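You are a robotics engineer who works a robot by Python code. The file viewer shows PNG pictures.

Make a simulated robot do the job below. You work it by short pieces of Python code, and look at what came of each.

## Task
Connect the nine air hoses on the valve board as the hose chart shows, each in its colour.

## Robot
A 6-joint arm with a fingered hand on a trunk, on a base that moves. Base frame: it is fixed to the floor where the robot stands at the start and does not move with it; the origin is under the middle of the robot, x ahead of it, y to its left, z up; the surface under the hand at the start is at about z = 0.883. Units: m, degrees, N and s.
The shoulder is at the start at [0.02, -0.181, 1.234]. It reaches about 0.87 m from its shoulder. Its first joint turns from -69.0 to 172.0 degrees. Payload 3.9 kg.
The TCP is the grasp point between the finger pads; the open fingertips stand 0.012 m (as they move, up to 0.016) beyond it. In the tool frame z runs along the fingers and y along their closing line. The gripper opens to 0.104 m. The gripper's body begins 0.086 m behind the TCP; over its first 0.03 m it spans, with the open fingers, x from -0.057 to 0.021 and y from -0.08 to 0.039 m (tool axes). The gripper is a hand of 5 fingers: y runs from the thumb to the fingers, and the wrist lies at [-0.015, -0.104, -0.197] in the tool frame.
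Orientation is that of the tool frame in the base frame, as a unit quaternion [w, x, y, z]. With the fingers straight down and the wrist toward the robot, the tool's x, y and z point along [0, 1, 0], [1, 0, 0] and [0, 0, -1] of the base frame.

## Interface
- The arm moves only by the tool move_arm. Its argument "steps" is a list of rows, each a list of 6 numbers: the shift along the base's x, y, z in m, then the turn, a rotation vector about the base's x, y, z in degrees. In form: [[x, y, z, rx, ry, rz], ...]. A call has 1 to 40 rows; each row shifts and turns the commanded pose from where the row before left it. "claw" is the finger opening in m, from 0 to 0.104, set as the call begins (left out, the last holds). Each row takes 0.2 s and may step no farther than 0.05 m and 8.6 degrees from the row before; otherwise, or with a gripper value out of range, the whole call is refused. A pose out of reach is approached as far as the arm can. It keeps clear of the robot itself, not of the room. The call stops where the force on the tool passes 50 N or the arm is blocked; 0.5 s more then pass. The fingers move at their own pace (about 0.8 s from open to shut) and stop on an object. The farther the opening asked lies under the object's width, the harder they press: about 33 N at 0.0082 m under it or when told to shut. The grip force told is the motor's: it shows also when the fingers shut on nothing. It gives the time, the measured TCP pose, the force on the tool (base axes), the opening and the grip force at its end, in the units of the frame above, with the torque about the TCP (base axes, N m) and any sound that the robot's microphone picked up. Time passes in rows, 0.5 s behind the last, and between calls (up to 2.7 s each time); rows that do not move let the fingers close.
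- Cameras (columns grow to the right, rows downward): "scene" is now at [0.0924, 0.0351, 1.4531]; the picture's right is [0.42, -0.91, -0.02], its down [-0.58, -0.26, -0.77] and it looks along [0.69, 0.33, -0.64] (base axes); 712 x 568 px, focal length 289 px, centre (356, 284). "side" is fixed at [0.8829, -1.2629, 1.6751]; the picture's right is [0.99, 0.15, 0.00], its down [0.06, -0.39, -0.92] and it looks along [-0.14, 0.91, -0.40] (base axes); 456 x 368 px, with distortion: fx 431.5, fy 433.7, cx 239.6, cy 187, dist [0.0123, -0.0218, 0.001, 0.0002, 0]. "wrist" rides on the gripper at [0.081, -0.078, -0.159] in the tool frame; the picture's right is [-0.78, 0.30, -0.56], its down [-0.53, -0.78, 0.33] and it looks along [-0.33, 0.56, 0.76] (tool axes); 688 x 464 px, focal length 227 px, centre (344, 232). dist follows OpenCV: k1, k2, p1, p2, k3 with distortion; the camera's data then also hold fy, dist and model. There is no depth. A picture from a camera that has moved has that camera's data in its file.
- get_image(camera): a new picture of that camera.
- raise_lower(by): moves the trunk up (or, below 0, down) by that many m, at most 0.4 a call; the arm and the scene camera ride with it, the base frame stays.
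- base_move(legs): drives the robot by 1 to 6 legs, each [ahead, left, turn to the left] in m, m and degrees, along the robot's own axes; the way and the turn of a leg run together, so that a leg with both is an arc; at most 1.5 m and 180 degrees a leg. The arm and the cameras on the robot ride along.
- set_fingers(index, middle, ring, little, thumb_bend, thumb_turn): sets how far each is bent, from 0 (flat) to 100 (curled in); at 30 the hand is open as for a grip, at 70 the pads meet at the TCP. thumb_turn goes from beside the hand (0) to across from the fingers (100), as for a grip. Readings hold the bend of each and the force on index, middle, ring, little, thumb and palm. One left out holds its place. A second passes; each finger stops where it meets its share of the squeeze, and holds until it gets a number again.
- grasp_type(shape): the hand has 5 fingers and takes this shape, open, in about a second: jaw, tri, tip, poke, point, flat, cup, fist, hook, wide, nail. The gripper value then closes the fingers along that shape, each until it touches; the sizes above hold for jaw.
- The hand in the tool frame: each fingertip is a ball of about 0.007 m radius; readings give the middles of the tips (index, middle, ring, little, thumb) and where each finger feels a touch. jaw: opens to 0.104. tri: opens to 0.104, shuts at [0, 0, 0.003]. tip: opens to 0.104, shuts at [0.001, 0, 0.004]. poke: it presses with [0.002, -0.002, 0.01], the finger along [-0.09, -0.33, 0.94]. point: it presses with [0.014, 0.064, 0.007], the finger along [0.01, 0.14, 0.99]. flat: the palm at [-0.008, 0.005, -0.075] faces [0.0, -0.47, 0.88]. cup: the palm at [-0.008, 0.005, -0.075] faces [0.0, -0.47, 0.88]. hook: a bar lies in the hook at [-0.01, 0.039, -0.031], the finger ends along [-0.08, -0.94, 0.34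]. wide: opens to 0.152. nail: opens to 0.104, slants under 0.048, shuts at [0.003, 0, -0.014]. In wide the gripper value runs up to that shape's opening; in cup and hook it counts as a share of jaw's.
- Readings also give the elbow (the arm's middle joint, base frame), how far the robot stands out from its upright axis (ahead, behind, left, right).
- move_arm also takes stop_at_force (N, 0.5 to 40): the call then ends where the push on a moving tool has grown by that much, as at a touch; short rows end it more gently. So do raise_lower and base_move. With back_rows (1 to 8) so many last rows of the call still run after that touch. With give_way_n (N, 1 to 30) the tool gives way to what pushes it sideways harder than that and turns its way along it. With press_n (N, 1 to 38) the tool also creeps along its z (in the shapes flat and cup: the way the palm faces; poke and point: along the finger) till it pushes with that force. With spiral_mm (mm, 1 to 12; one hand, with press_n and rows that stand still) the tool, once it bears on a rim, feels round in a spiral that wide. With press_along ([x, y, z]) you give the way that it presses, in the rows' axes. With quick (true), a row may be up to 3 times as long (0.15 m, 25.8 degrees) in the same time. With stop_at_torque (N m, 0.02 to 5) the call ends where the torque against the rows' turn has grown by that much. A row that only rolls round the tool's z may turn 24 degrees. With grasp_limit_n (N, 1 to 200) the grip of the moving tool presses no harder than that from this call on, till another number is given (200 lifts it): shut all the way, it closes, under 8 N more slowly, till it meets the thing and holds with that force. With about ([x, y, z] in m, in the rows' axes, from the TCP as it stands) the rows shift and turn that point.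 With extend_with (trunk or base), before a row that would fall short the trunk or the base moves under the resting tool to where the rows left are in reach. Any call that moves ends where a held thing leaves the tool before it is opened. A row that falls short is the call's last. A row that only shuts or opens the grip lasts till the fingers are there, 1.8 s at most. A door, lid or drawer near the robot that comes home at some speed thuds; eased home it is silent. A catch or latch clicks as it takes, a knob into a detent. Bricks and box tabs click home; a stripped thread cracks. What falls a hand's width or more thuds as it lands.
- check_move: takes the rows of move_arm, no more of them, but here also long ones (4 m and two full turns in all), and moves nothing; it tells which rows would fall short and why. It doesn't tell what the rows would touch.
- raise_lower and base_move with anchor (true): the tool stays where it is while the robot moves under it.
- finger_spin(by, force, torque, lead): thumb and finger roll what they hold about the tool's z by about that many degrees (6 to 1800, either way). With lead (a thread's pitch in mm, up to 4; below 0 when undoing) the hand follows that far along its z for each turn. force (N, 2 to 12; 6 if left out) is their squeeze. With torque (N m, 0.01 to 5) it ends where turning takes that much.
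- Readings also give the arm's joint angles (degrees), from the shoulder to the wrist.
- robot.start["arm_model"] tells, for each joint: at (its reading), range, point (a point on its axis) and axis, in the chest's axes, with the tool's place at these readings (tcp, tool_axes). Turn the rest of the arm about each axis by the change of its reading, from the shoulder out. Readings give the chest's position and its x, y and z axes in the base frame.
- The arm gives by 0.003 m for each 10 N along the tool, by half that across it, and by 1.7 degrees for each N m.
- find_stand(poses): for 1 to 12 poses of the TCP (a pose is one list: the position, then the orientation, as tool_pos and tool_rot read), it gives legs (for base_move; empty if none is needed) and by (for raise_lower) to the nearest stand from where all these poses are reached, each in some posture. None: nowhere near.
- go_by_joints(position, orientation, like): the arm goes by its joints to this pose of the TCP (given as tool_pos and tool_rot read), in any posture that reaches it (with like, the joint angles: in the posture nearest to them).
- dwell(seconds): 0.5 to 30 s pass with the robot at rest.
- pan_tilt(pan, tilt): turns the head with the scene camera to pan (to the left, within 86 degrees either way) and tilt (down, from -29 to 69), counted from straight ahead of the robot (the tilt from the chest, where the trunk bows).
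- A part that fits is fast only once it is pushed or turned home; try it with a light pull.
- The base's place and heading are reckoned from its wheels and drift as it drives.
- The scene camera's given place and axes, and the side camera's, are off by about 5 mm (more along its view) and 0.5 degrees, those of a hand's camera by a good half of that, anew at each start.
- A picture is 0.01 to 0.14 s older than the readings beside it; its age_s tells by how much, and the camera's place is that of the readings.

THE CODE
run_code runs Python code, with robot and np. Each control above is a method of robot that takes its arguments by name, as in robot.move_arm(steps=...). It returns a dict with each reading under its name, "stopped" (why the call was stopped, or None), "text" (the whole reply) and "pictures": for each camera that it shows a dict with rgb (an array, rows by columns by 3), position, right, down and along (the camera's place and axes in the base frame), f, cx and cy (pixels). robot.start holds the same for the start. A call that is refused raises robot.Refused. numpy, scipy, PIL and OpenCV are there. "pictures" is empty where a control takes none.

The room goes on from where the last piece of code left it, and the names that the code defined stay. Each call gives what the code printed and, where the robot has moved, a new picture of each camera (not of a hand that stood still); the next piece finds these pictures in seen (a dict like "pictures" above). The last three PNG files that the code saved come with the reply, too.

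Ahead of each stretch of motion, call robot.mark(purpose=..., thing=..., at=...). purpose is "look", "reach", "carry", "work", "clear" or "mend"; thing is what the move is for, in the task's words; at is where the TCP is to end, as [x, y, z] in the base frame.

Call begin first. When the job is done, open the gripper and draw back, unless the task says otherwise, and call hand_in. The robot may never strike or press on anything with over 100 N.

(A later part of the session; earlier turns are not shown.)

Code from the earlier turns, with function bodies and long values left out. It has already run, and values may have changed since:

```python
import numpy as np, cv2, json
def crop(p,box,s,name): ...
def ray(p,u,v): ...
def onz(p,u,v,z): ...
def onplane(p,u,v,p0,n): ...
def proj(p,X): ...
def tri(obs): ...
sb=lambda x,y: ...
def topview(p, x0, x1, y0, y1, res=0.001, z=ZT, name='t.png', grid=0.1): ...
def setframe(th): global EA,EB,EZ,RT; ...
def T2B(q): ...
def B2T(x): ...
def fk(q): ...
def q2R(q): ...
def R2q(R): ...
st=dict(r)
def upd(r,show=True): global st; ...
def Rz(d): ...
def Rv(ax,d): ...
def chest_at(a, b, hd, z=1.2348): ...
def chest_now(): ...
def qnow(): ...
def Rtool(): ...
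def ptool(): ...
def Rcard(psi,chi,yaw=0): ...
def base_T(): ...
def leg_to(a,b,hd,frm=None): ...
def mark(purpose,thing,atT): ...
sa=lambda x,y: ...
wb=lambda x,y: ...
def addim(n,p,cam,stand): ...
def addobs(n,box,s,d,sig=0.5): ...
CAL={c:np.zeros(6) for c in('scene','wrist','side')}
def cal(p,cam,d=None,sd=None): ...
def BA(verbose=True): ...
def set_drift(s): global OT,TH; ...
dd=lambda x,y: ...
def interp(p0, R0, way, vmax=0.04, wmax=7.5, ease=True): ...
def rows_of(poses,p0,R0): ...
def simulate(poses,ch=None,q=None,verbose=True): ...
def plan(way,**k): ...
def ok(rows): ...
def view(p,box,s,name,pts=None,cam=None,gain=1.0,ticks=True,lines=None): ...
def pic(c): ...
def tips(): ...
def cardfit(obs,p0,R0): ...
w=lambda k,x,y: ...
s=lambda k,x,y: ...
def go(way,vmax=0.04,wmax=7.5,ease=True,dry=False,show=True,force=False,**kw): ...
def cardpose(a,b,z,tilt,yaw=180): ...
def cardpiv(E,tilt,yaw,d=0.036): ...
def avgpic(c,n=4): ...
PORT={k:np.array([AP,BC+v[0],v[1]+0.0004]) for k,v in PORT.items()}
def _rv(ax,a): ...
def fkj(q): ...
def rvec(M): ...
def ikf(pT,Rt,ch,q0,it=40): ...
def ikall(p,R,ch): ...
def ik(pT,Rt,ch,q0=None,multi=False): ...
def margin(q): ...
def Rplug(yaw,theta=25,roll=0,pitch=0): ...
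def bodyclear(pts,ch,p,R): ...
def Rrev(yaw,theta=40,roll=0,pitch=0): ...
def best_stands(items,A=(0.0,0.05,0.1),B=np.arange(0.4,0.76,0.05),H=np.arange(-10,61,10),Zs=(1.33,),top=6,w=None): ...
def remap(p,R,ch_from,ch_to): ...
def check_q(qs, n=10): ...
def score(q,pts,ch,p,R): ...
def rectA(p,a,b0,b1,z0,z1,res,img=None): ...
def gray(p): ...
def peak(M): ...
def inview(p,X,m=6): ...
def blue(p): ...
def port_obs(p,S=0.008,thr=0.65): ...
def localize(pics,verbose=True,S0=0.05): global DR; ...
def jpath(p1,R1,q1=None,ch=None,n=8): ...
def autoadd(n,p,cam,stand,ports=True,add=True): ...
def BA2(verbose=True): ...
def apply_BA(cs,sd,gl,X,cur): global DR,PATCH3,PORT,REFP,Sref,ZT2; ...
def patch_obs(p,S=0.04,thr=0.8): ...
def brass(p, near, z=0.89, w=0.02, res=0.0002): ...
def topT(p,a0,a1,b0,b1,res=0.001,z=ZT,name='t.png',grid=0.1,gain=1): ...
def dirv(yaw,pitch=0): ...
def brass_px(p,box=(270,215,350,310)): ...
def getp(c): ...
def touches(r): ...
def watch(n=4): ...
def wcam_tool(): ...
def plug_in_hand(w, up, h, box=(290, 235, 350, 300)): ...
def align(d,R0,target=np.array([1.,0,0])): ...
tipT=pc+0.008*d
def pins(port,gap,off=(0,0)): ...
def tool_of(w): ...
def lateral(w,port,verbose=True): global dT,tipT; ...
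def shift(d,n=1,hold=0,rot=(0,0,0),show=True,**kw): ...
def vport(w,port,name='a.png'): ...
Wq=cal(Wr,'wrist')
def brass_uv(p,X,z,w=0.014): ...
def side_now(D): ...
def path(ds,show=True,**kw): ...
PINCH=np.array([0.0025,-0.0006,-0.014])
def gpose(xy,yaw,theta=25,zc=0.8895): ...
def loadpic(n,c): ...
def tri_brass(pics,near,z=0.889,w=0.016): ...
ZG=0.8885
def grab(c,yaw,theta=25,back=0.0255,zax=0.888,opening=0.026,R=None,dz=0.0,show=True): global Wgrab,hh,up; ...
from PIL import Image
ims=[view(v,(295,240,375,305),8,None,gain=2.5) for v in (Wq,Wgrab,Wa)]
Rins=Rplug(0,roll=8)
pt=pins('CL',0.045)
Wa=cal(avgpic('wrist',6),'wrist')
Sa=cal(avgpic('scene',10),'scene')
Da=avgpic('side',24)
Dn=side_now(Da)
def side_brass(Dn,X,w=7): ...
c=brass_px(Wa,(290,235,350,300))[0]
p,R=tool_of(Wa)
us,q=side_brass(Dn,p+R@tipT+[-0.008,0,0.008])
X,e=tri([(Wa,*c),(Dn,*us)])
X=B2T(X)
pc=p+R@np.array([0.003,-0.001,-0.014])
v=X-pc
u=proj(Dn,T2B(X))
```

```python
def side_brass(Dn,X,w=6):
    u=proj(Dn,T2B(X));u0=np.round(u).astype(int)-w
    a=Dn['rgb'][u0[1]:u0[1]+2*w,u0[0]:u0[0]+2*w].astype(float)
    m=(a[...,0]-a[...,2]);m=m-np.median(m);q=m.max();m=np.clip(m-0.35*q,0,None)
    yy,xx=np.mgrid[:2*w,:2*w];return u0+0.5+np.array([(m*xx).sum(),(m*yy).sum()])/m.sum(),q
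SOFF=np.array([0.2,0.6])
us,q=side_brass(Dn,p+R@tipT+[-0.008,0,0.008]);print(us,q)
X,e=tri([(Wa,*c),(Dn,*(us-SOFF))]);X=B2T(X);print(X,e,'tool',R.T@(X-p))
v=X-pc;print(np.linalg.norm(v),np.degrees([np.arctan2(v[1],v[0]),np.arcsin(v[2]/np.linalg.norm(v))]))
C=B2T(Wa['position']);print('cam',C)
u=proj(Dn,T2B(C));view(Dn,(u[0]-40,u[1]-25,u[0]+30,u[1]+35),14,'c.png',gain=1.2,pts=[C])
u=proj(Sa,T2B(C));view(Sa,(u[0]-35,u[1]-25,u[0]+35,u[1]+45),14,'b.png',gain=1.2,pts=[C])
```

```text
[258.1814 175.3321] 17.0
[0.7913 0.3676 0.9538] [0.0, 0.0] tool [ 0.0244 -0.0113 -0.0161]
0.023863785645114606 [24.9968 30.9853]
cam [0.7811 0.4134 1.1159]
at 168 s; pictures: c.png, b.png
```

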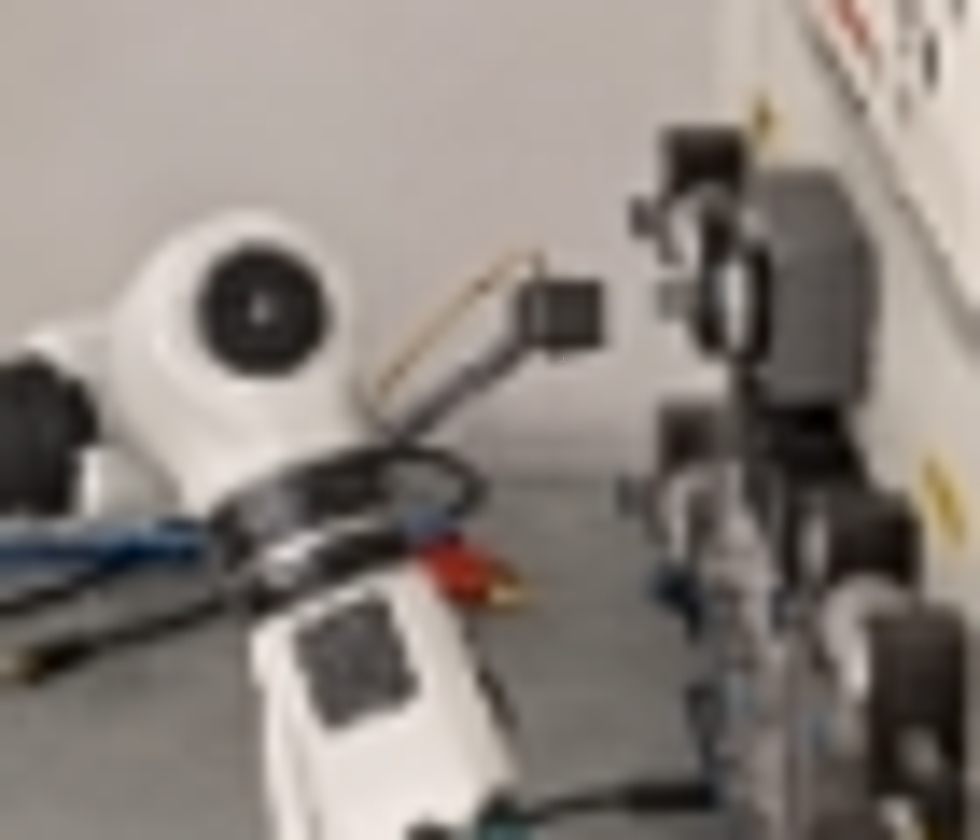

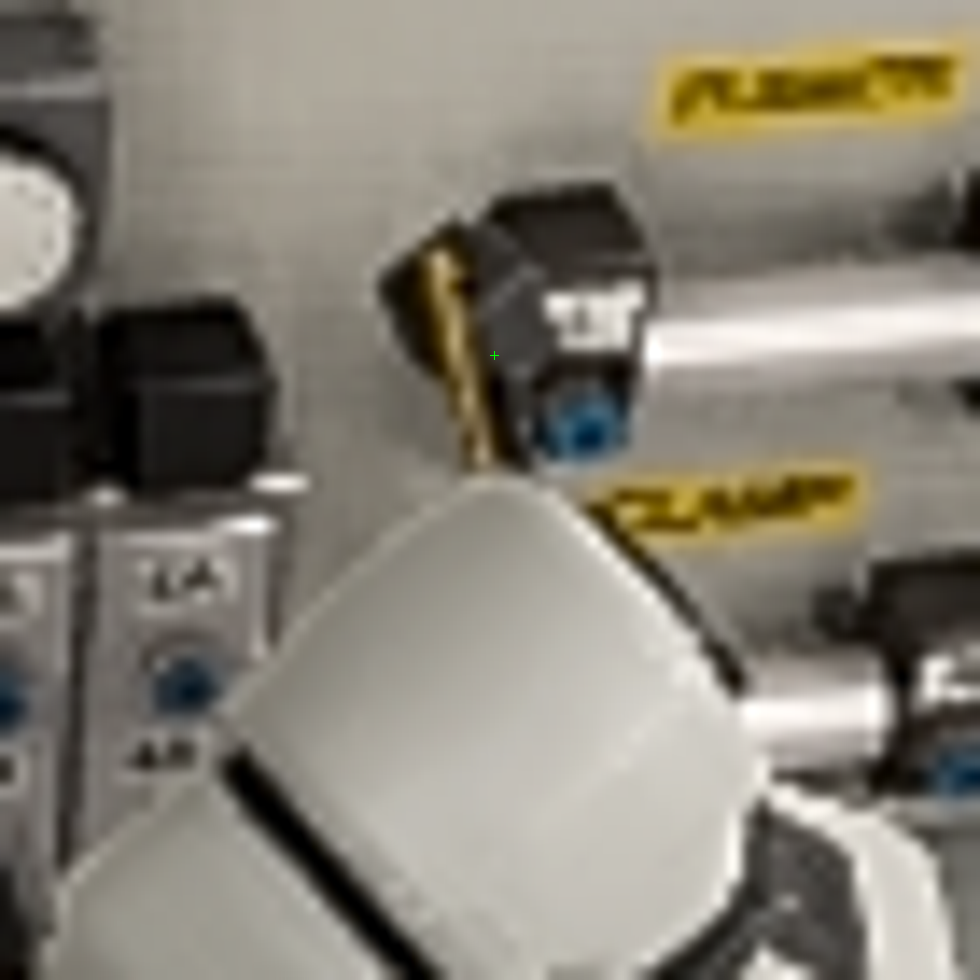

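```python
pt=np.array([0.760,0.355,0.8785])
mark('mend','black hose plug, skewed in the fingers',pt)
r=go([(pt+[0,0,0.010],Rplug(0))],vmax=0.02,show=False)
r=path([[0,0,-0.005]]*2,stop_at_force=4)
W1=getp('wrist')
r=path([[0,0,0.0005]],claw=0.027)
W2=getp('wrist');S2=getp('scene')
ims=[view(v,(285,235,385,315),8,None,gain=2.5) for v in (W1,W2)]
Image.fromarray(np.hstack(ims)).save('a.png')
print(tips()[[0,4]],brass(W2,(0.783,0.365),0.888))
```

```text
t 169.8 stop None T [0.7593 0.3524 0.8799] F [-0.731   0.3817  0.8   ] M [-0.0245  0.0265  0.    ] gap 0.0086 gf 3.7 ff [3.3, 0.0, 0.1, 0.0, 3.1, 0.0] q [15.4, 26.9, 0.0, 67.3, -17.9, -77.2, 121.6]
{'touch': [[0.0017, 0.0064, -0.0143], None, None, None, [0.0043, -0.0085, -0.0135]], "joints allow a turn about the tool's z of": [80.0, -90.0]}
t 171.1 stop None T [0.7592 0.3526 0.8799] F [-0.0198 -0.5095  1.2   ] M [0.0218 0.005  0.01  ] gap 0.027 gf 0.1 ff [0.0, 0.1, 0.0, 0.1, 0.0, 0.0] q [15.4, 26.9, 0.0, 67.4, -17.8, -77.2, 121.6]
{"joints allow a turn about the tool's z of": [80.0, -90.0]}
[[0.7558 0.3317 0.893 ]
 [0.7556 0.3744 0.8939]] (array([0.7748, 0.3633]), np.float64(37.25443623753267), array([0.0074, 0.0155]))
at 171 s; pictures: scene, wrist, side, a.png
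```

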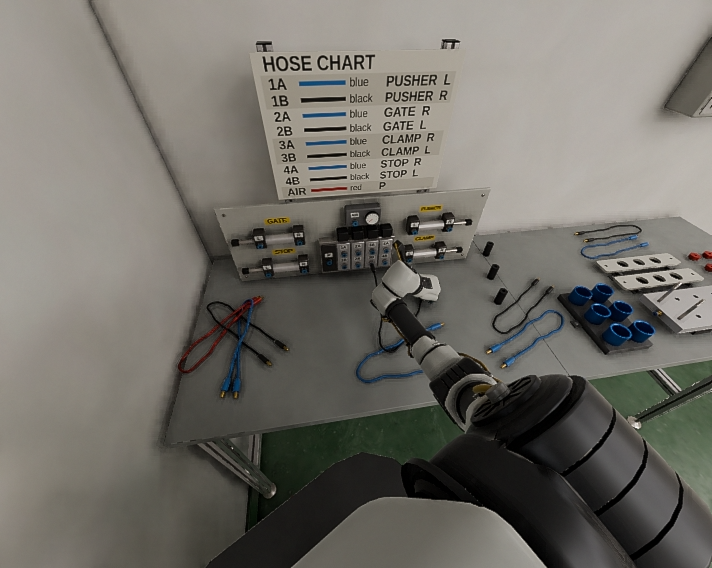

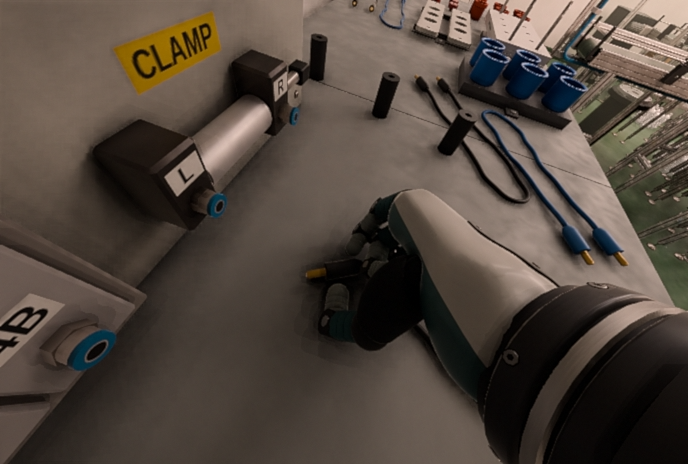

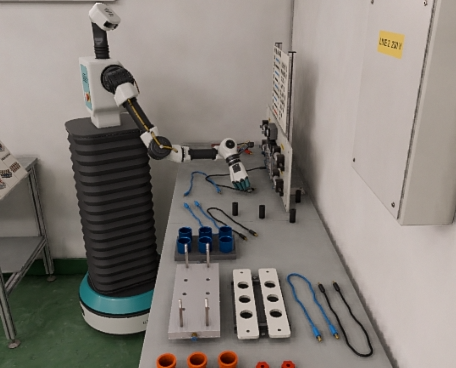

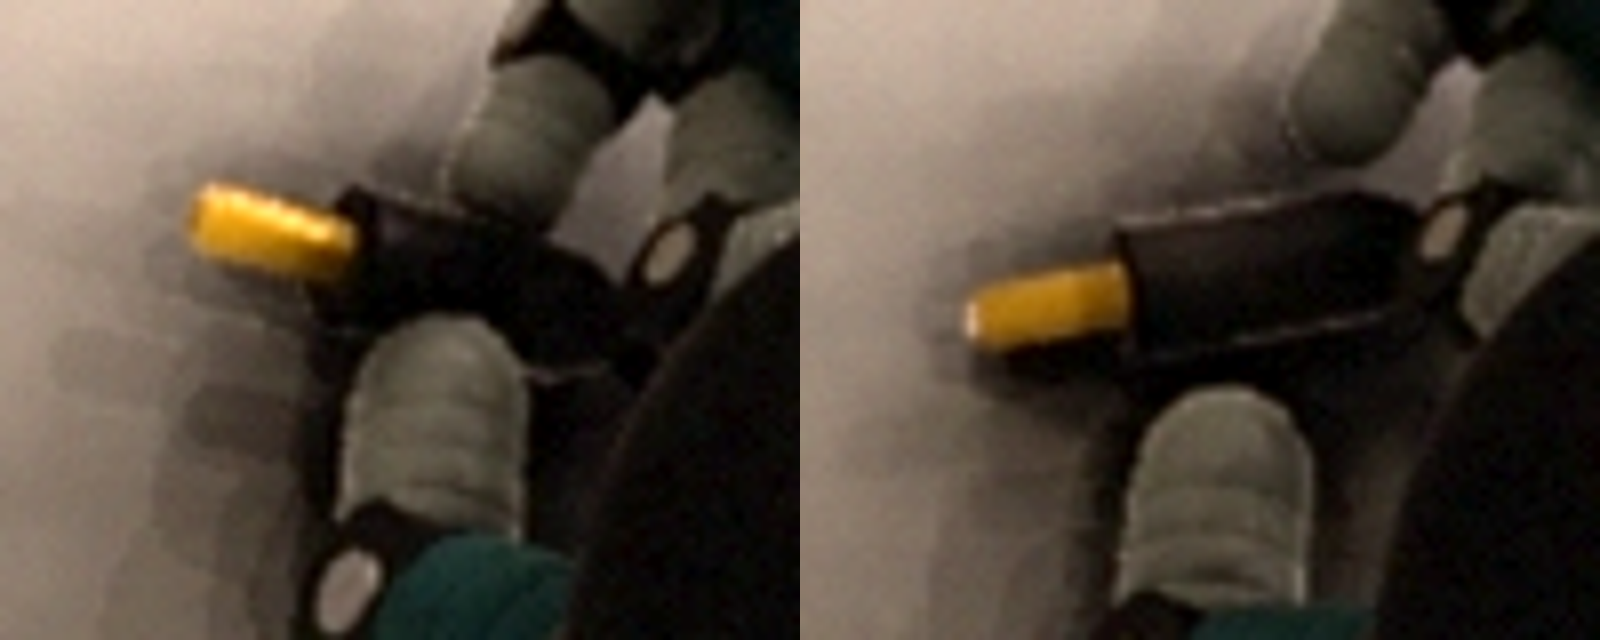

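```python
cb,ang,sz=brass(W2,(0.783,0.365),0.888)
Rg=Rplug(37);pt=np.r_[cb-dirv(37)[:2]*0.0255,ZG]-Rg@PINCH;print(pt)
mark('mend','black hose plug, grip anew',pt)
r=go([(pt+[0,0,0.005],Rg)],vmax=0.02,show=False)
W3=getp('wrist');print(ptool(),brass(W3,cb,0.888),tips()[[0,4]])
view(W3,(285,235,385,315),8,'a.png',gain=2.5)
```

```text
[0.7577 0.3497 0.8748]
[0.7559 0.3486 0.8772] (array([0.7746, 0.3638]), np.float64(35.22935728334514), array([0.0083, 0.0149])) [[0.7659 0.3298 0.8902]
 [0.74   0.3638 0.8914]]
at 173 s; pictures: scene, wrist, side, a.png
```

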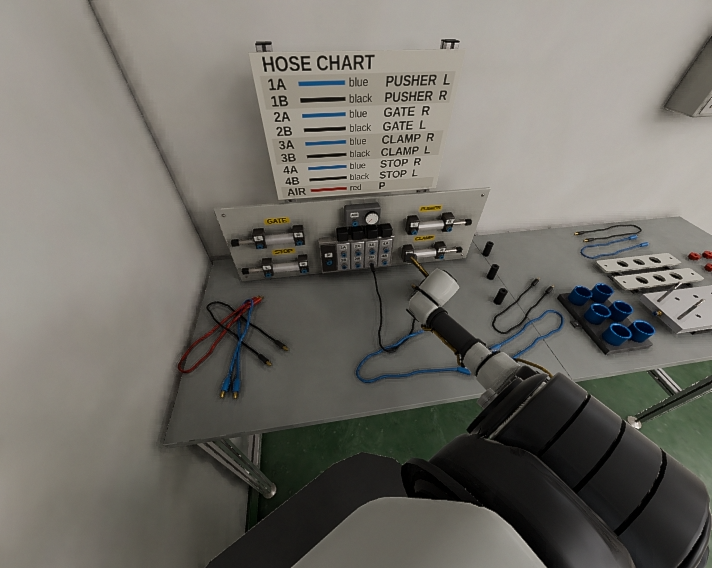

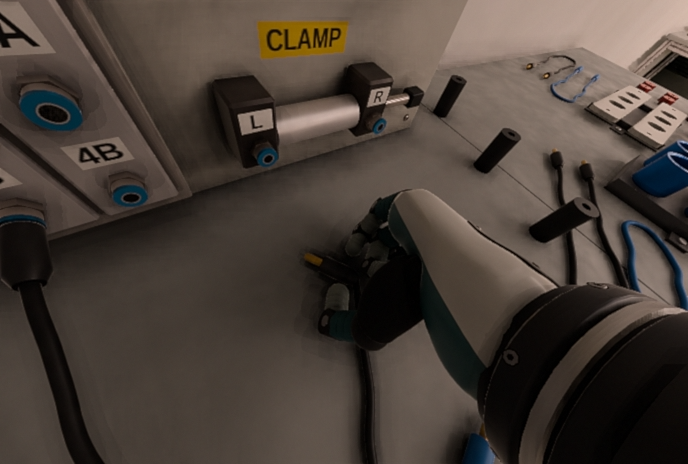

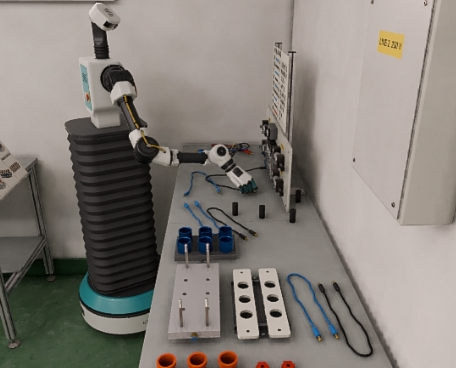

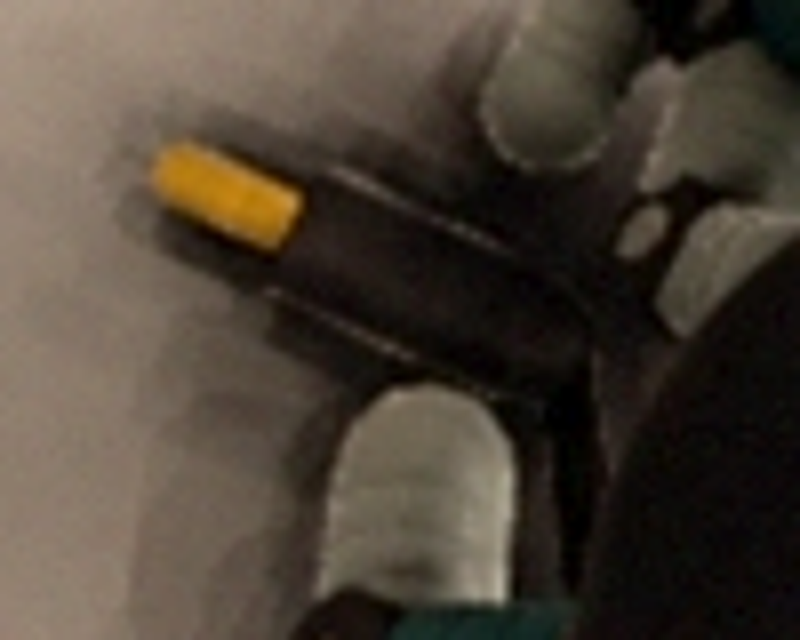

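```python
r=path([dirv(37)*0.004],show=False)
r=path([[0,0,0]]*2,claw=0,grasp_limit_n=8,press_n=3,press_along=[0,0,-1]);print('tips',tips()[[0,4]],touches(r))
Wgrab=getp('wrist');p,Rw=tool_of(Wgrab);up=Rw[2];hh=0.888-p[2];print('hh',hh,brass_px(Wgrab,(290,235,350,300)),plug_in_hand(Wgrab,up,hh))
view(Wgrab,(285,235,385,315),8,'a.png',gain=2.5)
```

```text
t 175.8 stop None T [0.7578 0.3513 0.879 ] F [-0.4357 -0.1008  3.1   ] M [-0.0171  0.0144 -0.01  ] gap 0.0074 gf 7.7 ff [8.5, 0.0, 0.1, 0.0, 8.3, 0.1] q [0.5, 38.9, 0.0, 78.9, 3.5, -52.9, 95.1]
{'mean force': [0.11, -0.39, 2.8], 'touch': [[-0.0016, 0.0049, -0.0074], None, None, None, [-0.0007, -0.0083, -0.0079]], "joints allow a turn about the tool's z of": [90.0, -50.0]}
tips [[0.761  0.3415 0.892 ]
 [0.7465 0.36   0.8941]] [[0.7572, 0.3447, 0.885], None, None, None, [0.7497, 0.3556, 0.8859]]
hh 0.008006922719544507 (array([318. , 265.6]), np.float64(18.3), array([ 8.8, 18.7])) (array([ 0.0197, -0.0041,  0.0004]), array([ 0.905 , -0.0424,  0.4233]), array([ 8.8, 18.7]))
at 176 s; pictures: scene, wrist, side, a.png
```

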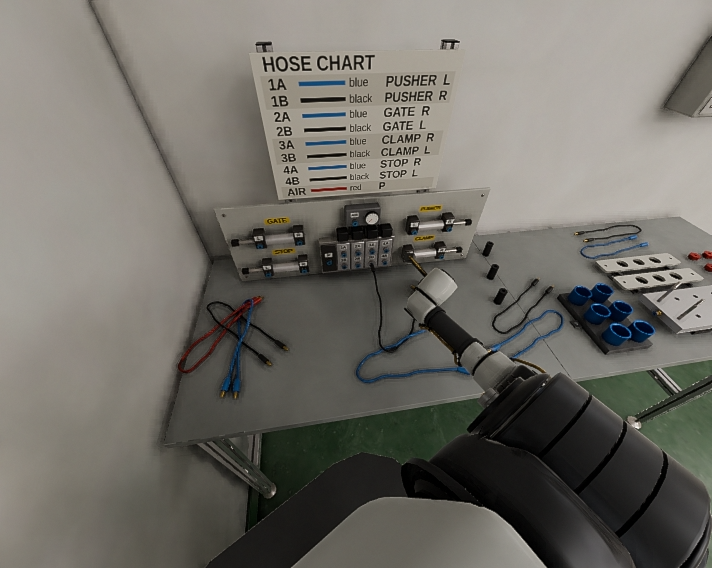

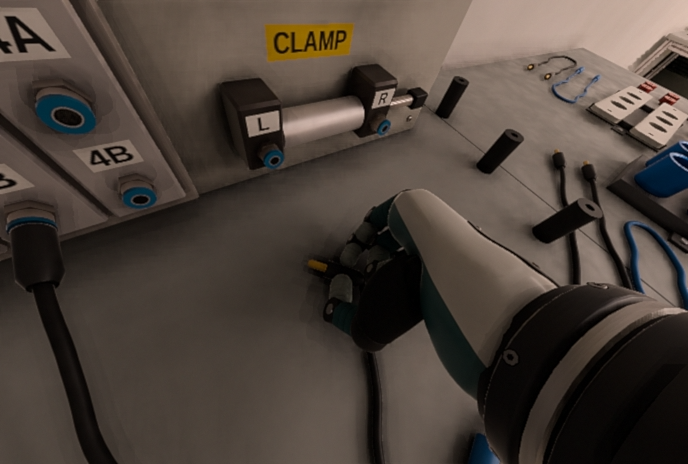

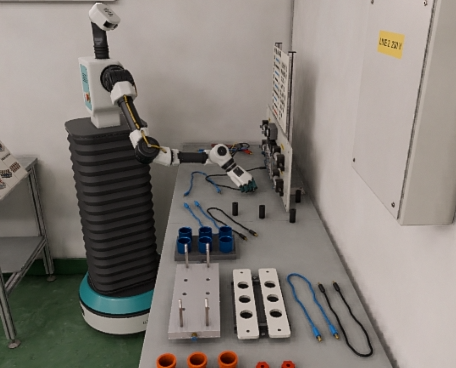

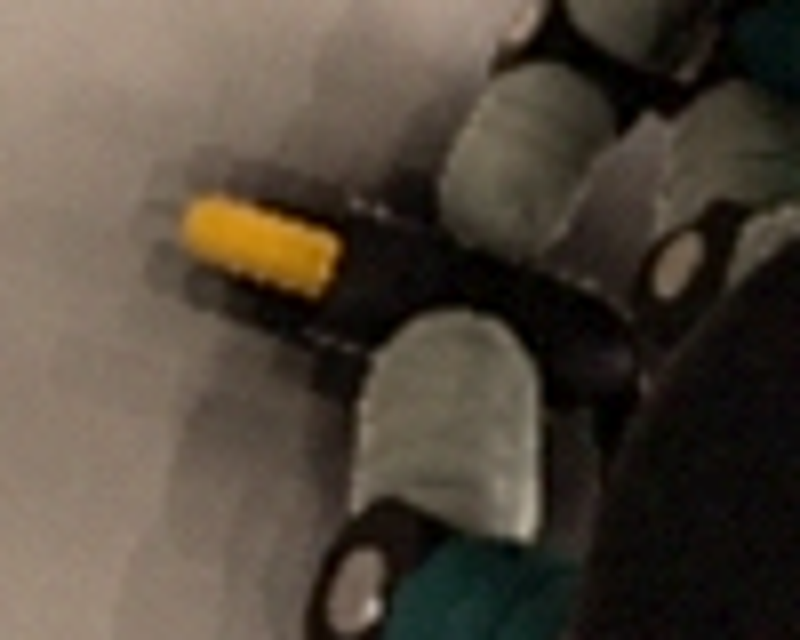

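```python
lateral(Wgrab,'CL',False)
Rins=align(dT,Rplug(0,roll=6))
pt=pins('CL',0.012)
mark('carry','black hose plug to CLAMP L',pins('CL',0.0))
r=go([(ptool()+[0,0,0.015],Rtool()),(pins('CL',0.035),Rins),(pt,Rins)],vmax=0.02)
r=path([[0,0,0]],show=False)
Wa=cal(avgpic('wrist',4),'wrist');Dn=side_now(avgpic('side',16))
def check3(Wa,Dn,port):
    e=lateral(Wa,port);p,R=tool_of(Wa);c=brass_px(Wa,(290,235,350,300))[0];X0=p+R@(tipT-0.008*dT)
    us,q=side_brass(Dn,X0);X,er=tri([(Wa,*c),(Dn,*(us-SOFF))]);X=B2T(X);print('side tri minus plane est mm',((X-X0)*1000).round(1),er,q)
    u=proj(Dn,T2B(X0));a=view(Dn,(u[0]-15,u[1]-15,u[0]+15,u[1]+15),30,None,gain=1.2,pts=[X0,PORT[port]])
    b=view(Wa,(270,215,380,315),9,None,gain=2.2,pts=[PORT[port],p+R@tipT],lines=[(PORT[port],PORT[port]-[0.05,0,0])])
    Image.fromarray(np.hstack([b,a])).save('a.png');return e
check3(Wa,Dn,'CL')
```

```text
rows 9 err 0.0 qmin [  0.  28.  61. -12. -83.  95.] qmax [ 28.  40.  81.   4. -53. 118.] qend [ 28.  28.  61. -12. -80. 117.] step 6.0 elbow minz 1.078 wrist max a,b 0.712 0.453
t 178.7 stop None T [0.8082 0.3628 0.9291] F [-0.668   1.4979 -0.2   ] M [ 0.0245 -0.0265  0.    ] gap 0.0073 gf 8.0 ff [6.8, 0.0, 0.0, 0.0, 6.9, 0.1] q [27.4, 28.3, 0.0, 61.2, -12.5, -80.5, 117.9]
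{'touch': [[-0.0009, 0.0043, -0.0078], None, None, None, [-0.0014, -0.0079, -0.0074]], "joints allow a turn about the tool's z of": [50.0, -100.0]}
tip-port mm [-9.  -0.3 -1. ] yaw,pitch [0.2 0.3] tipT [ 0.0269 -0.0046  0.0037] [ 6.  18.4]
side tri minus plane est mm [-0.3  0.4  1.2] [0.0002, 0.0002] 14.0
at 179 s; pictures: scene, wrist, side, a.png
```

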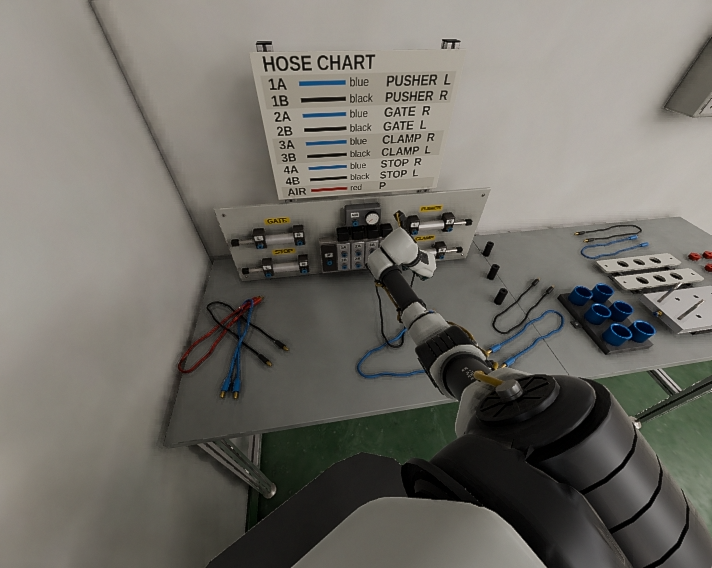

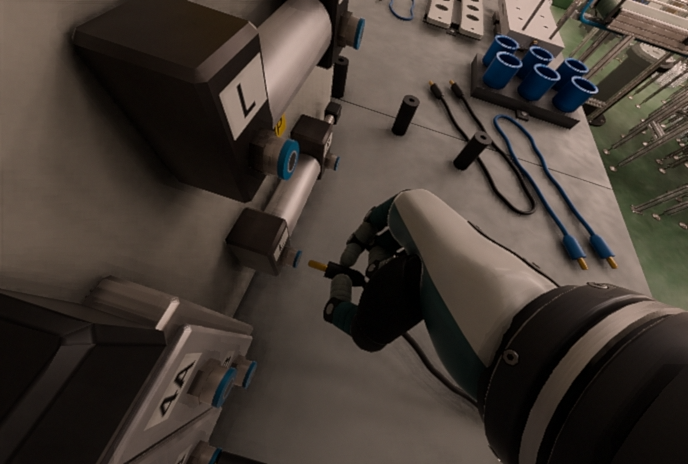

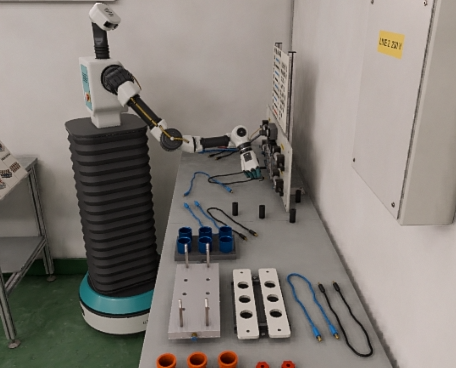

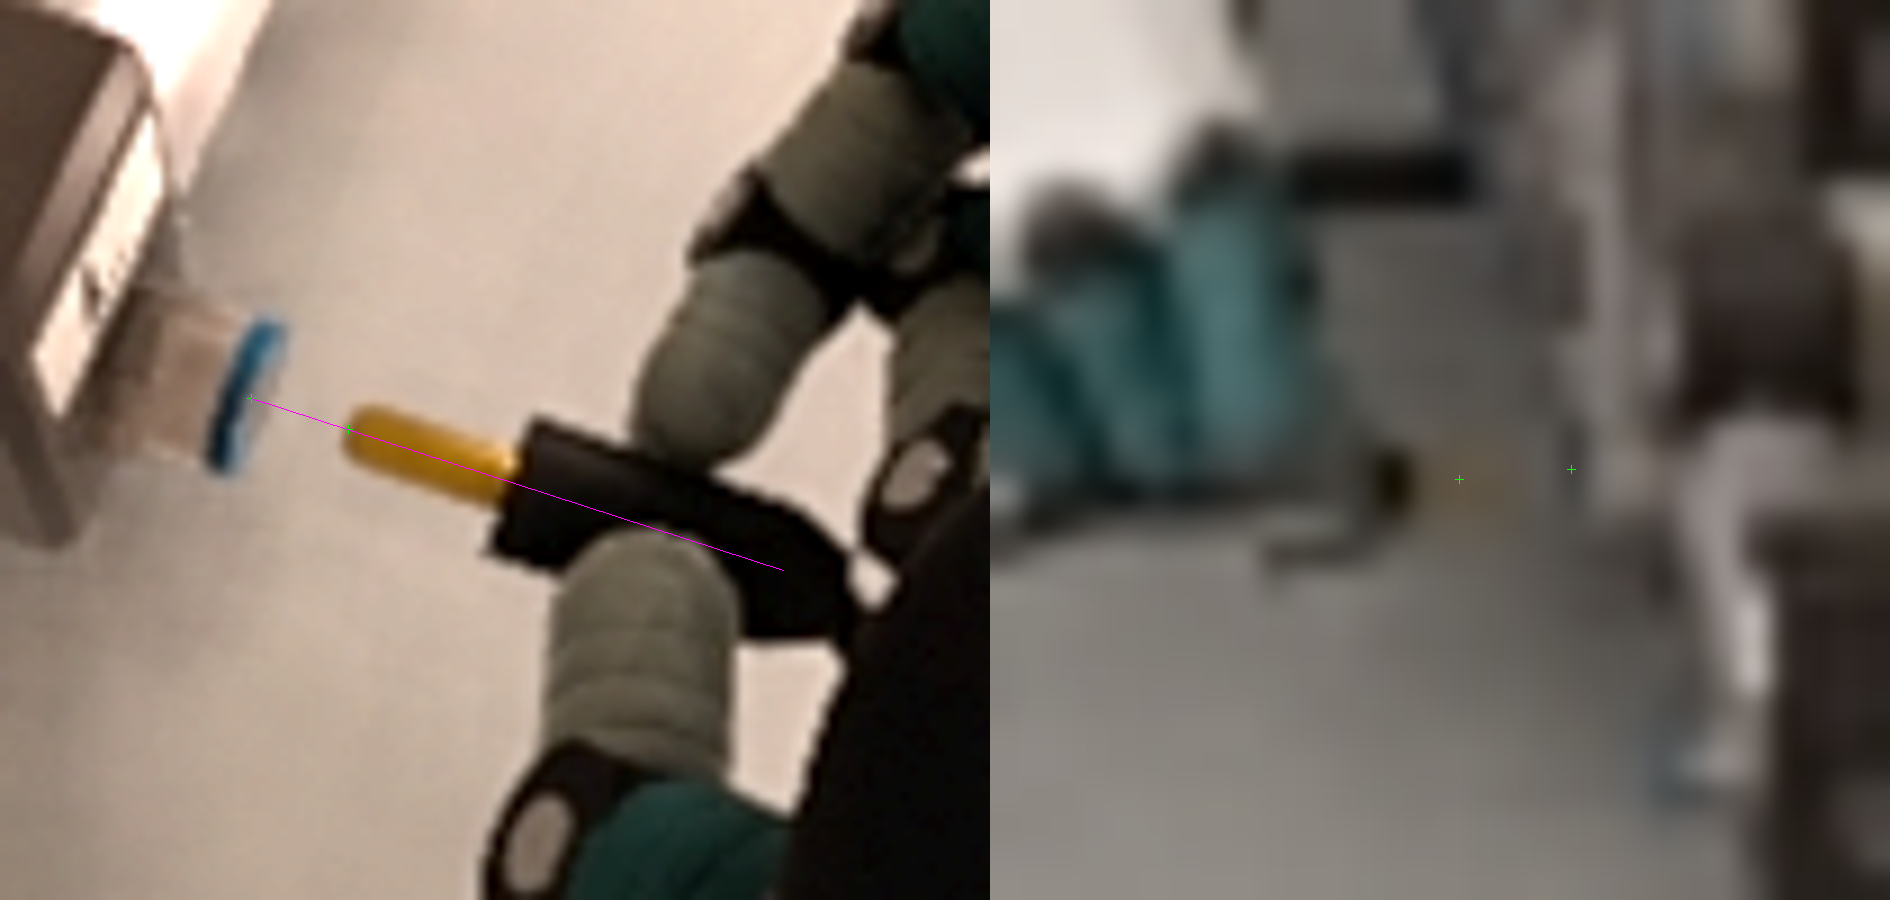

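```python
mark('work','push black hose plug into CLAMP L',pins('CL',-0.018))
r=path([[0.002,0,0.0002]]*2+[[0.002,0,0]]*6,stop_at_force=3)
w=getp('wrist');lateral(w,'CL');vport(w,'CL');print(ptool()+Rtool()@np.array([0.0269,-0.0046,0.0037])-PORT['CL'])
```

```text
t 181.4 stop stopped in row 8: the force on the tool changed by as much as was asked; the commanded pose now lies on the row's line, as far along as the tool got T [0.8212 0.3645 0.929 ] F [-0.9686 -0.1783  0.9   ] M [-0.0144 -0.0171 -0.06  ] gap 0.0072 gf 8.0 ff [7.3, 0.0, 0.0, 0.0, 7.8, 0.0] q [31.0, 27.6, 0.0, 55.5, -13.8, -77.8, 117.4]
{'touch': [[-0.0008, 0.0051, -0.0083], None, None, None, [-0.0012, -0.0084, -0.0078]], "joints allow a turn about the tool's z of": [40.0, -100.0], 'stopped in row 8': "the force on the tool changed by as much as was asked; the commanded pose now lies on the row's line, as far along as the tool got"}
tip-port mm [ 0.7  0.1 -1.1] yaw,pitch [2.2 0.6] tipT [ 0.0238 -0.0045  0.0023] [ 6.  13.2]
[ 0.0043  0.0015 -0.0018]
at 181 s; pictures: scene, wrist, side, a.png
```

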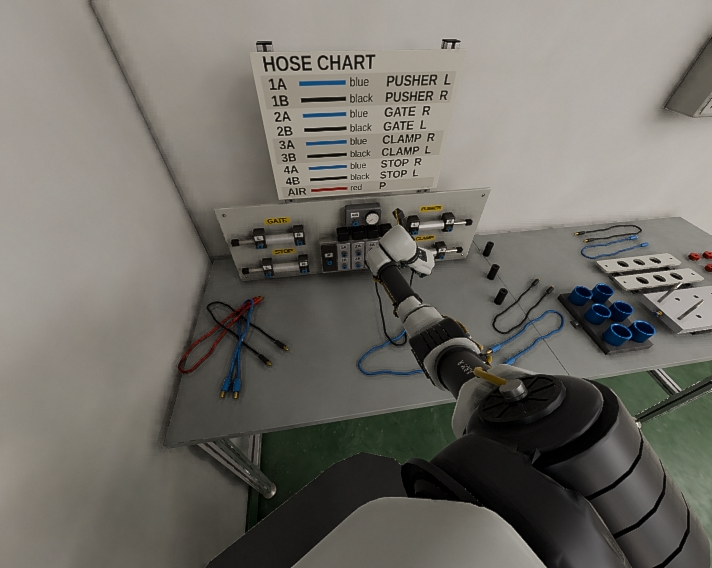

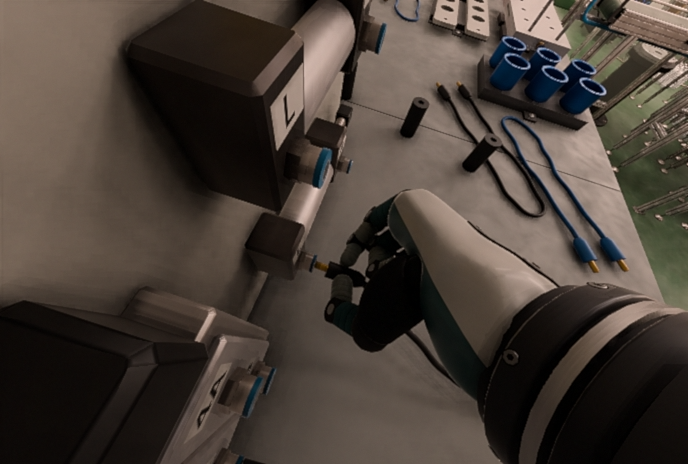

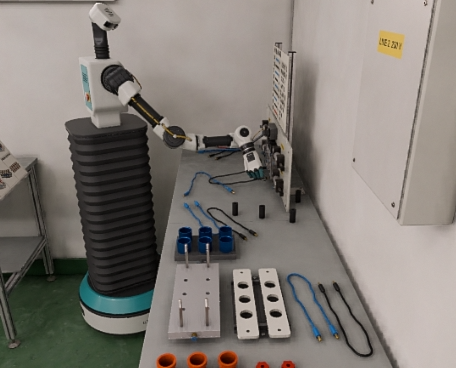

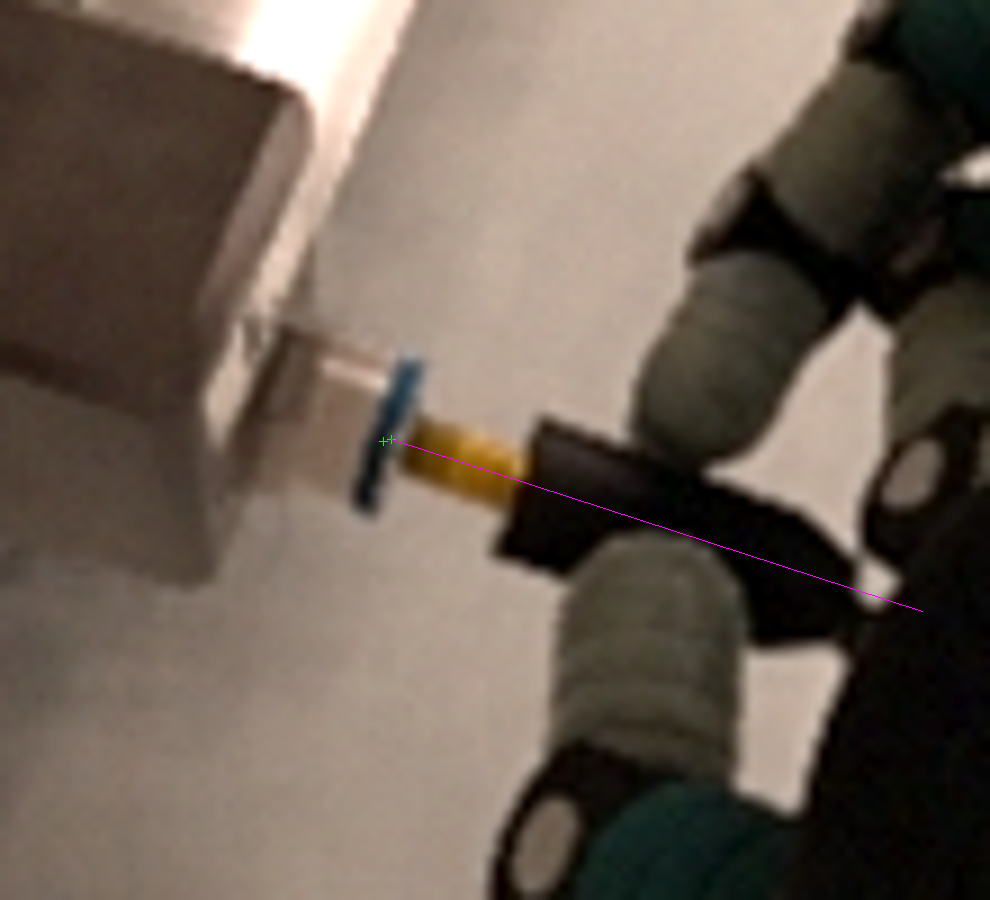

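```python
r=path([[0,0,0]]*2+[[0.002,0,0]]*10,grasp_limit_n=22,claw=0,stop_at_force=24)
w=getp('wrist');vport(w,'CL');print(r.get('heard'))
```

```text
t 184.1 stop None T [0.8368 0.3628 0.9302] F [-9.9149 -0.5961  2.4   ] M [ 0.0292 -0.007   0.    ] gap 0.005 gf 21.5 ff [20.8, 0.0, 0.1, 0.0, 21.9, 0.0] q [36.4, 26.8, 0.0, 47.1, -15.9, -74.2, 116.9]
{'touch': [[-0.0007, 0.0049, -0.0065], None, None, None, [-0.003, -0.0082, -0.0076]], "joints allow a turn about the tool's z of": [20.0, -90.0]}
None
at 185 s; pictures: scene, wrist, side, a.png
```

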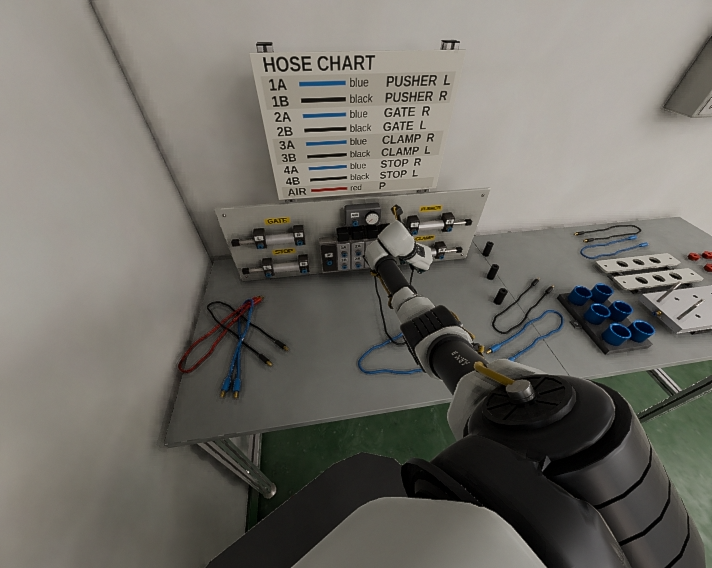

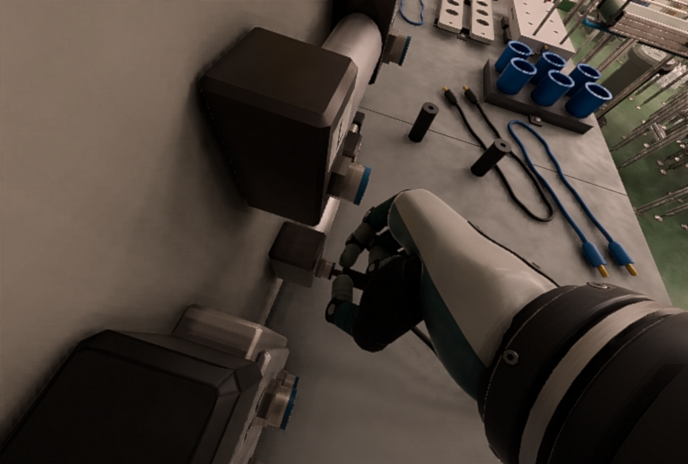

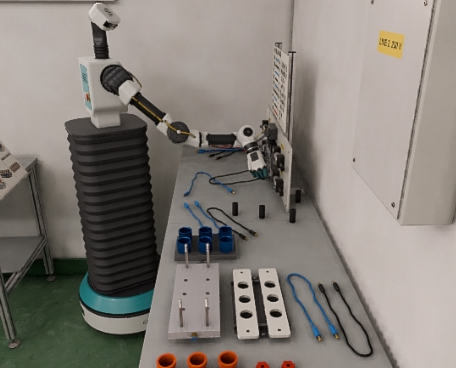

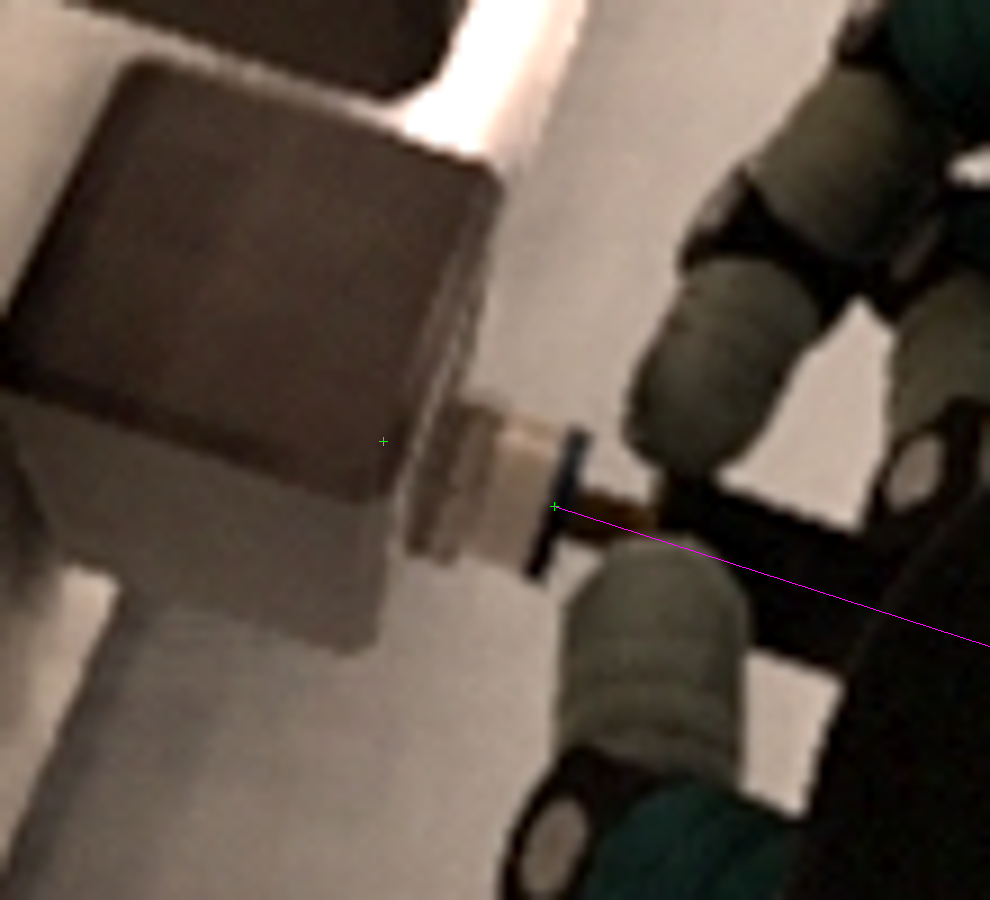

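```python
mark('mend','black hose plug, slid in the fingers',ptool()+[-0.014,0,-0.004])
r=path([[-0.002,0,0]]*2+[[0,0,0]]*3)
print(np.array(r['mean force'])@RT)
r=path([[-0.002,0,0]]+[[0,0,0]]*3)
print(np.array(r['mean force'])@RT)
w=cal(avgpic('wrist',4),'wrist');view(w,(300,235,380,305),12,'a.png',gain=3.5)
```

```text
t 185.8 stop None T [0.8374 0.3631 0.9304] F [ 0.0487 -2.7888  1.8   ] M [0.0241 0.0148 0.03  ] gap 0.0051 gf 22.0 ff [20.8, 0.0, 0.0, 0.0, 18.3, 0.1] q [35.6, 26.9, 0.0, 48.6, -15.6, -74.7, 116.9]
{'mean force': [-0.09, -2.32, 2.26], 'touch': [[0.0002, 0.0039, -0.008], None, None, None, [-0.0015, -0.0074, -0.0075]], "joints allow a turn about the tool's z of": [30.0, -100.0]}
[-0.6305 -2.2345  2.26  ]
t 187.0 stop None T [0.8357 0.3626 0.9296] F [ 3.2804 -3.4639  1.1   ] M [0.0362 0.0221 0.02  ] gap 0.0049 gf 22.1 ff [20.7, 0.1, 0.0, 0.1, 17.9, 0.0] q [35.0, 27.0, 0.0, 49.6, -15.4, -75.0, 116.9]
{'mean force': [3.29, -1.87, 1.18], 'touch': [[0.0006, 0.0036, -0.0087], None, None, None, [-0.0015, -0.0093, -0.007]], "joints allow a turn about the tool's z of": [30.0, -100.0]}
[ 2.761  -2.5881  1.18  ]
at 187 s; pictures: scene, wrist, side, a.png
```

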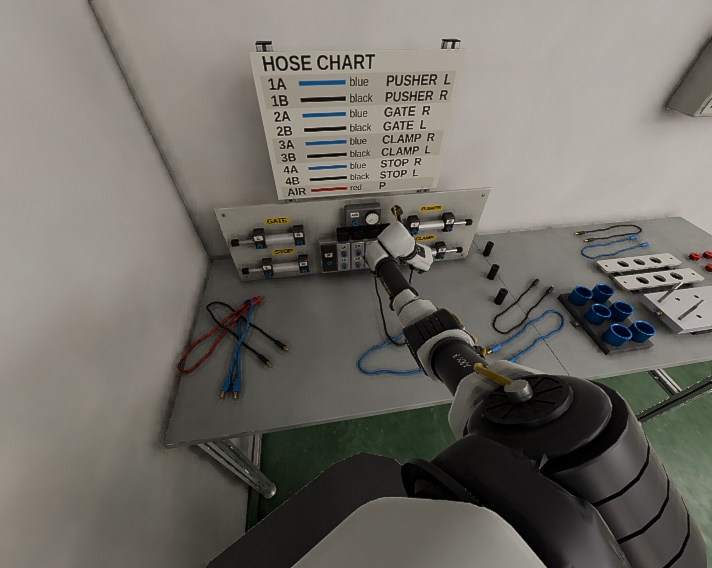

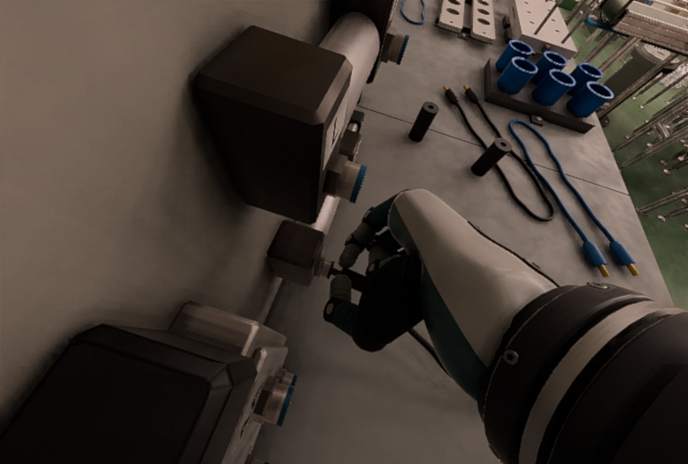

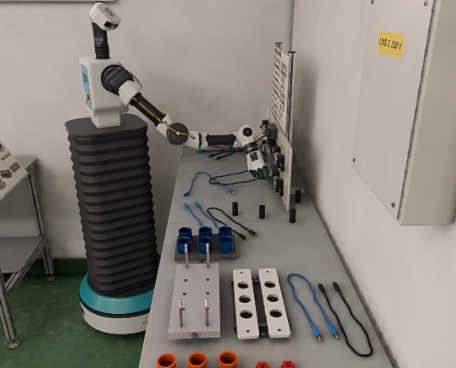

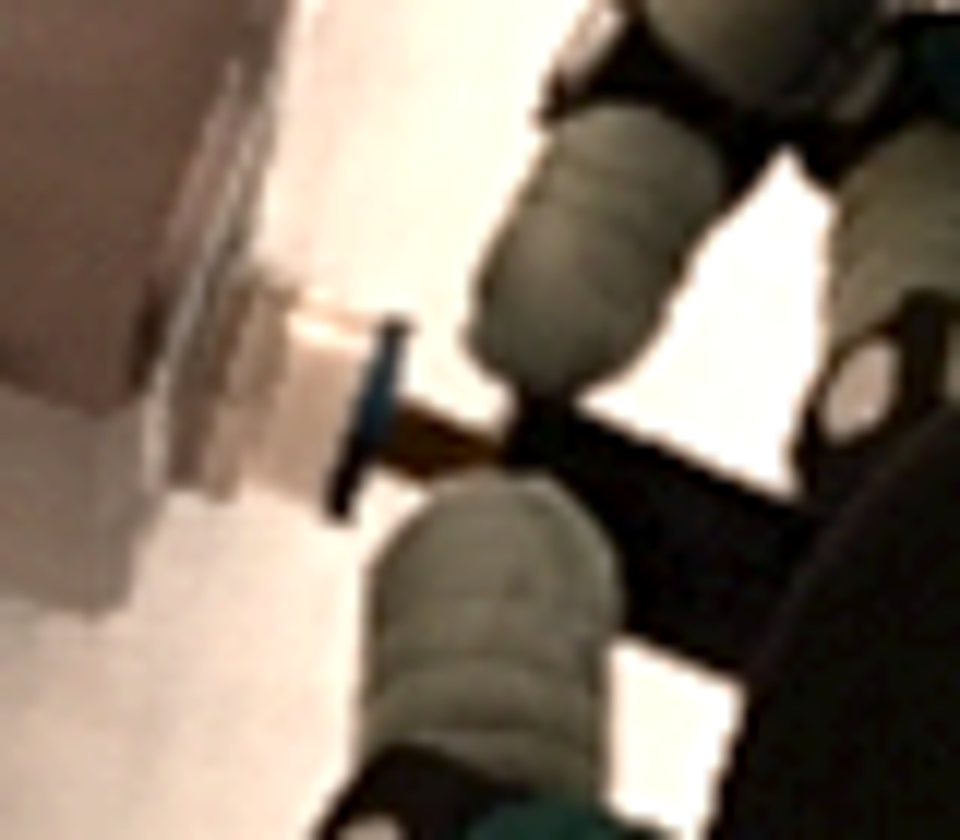

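```python
r=path([[0.001,-0.0005,0]]+[[0,0,0]]*3,grasp_limit_n=1.5,claw=0)
print(np.array(r['mean force'])@RT)
w0=getp('wrist')
r=path([[-0.002,0,0]]*2+[[0,0,0]]*2)
w=cal(avgpic('wrist',4),'wrist')
Image.fromarray(np.hstack([view(v,(300,235,380,305),10,None,gain=3.5) for v in (w0,w)])).save('a.png')
```

```text
t 188.3 stop None T [0.8356 0.3623 0.9291] F [ 0.5599 -0.2376  2.7   ] M [-0.0023 -0.0097  0.01  ] gap 0.0065 gf 1.7 ff [4.5, 0.0, 0.1, 0.0, 3.8, 0.1] q [35.3, 27.0, 0.0, 49.0, -15.4, -74.8, 116.9]
{'mean force': [0.33, -0.79, 2.36], 'touch': [[0.0001, 0.004, -0.0075], None, None, None, [0.0003, -0.0089, -0.0079]], "joints allow a turn about the tool's z of": [30.0, -100.0]}
[ 0.1359 -0.8453  2.36  ]
t 189.3 stop None T [0.8322 0.3632 0.9299] F [1.642 0.839 1.5  ] M [-0.0023 -0.0097  0.01  ] gap 0.0065 gf 2.2 ff [2.4, 0.0, 0.0, 0.0, 2.9, 0.0] q [34.2, 27.2, 0.0, 50.8, -14.9, -75.7, 116.9]
{'mean force': [1.78, 0.48, 1.14], 'touch': [[0.0001, 0.0037, -0.0082], None, None, None, [-0.0001, -0.0085, -0.0086]], "joints allow a turn about the tool's z of": [30.0, -100.0]}
at 189 s; pictures: scene, wrist, side, a.png
```

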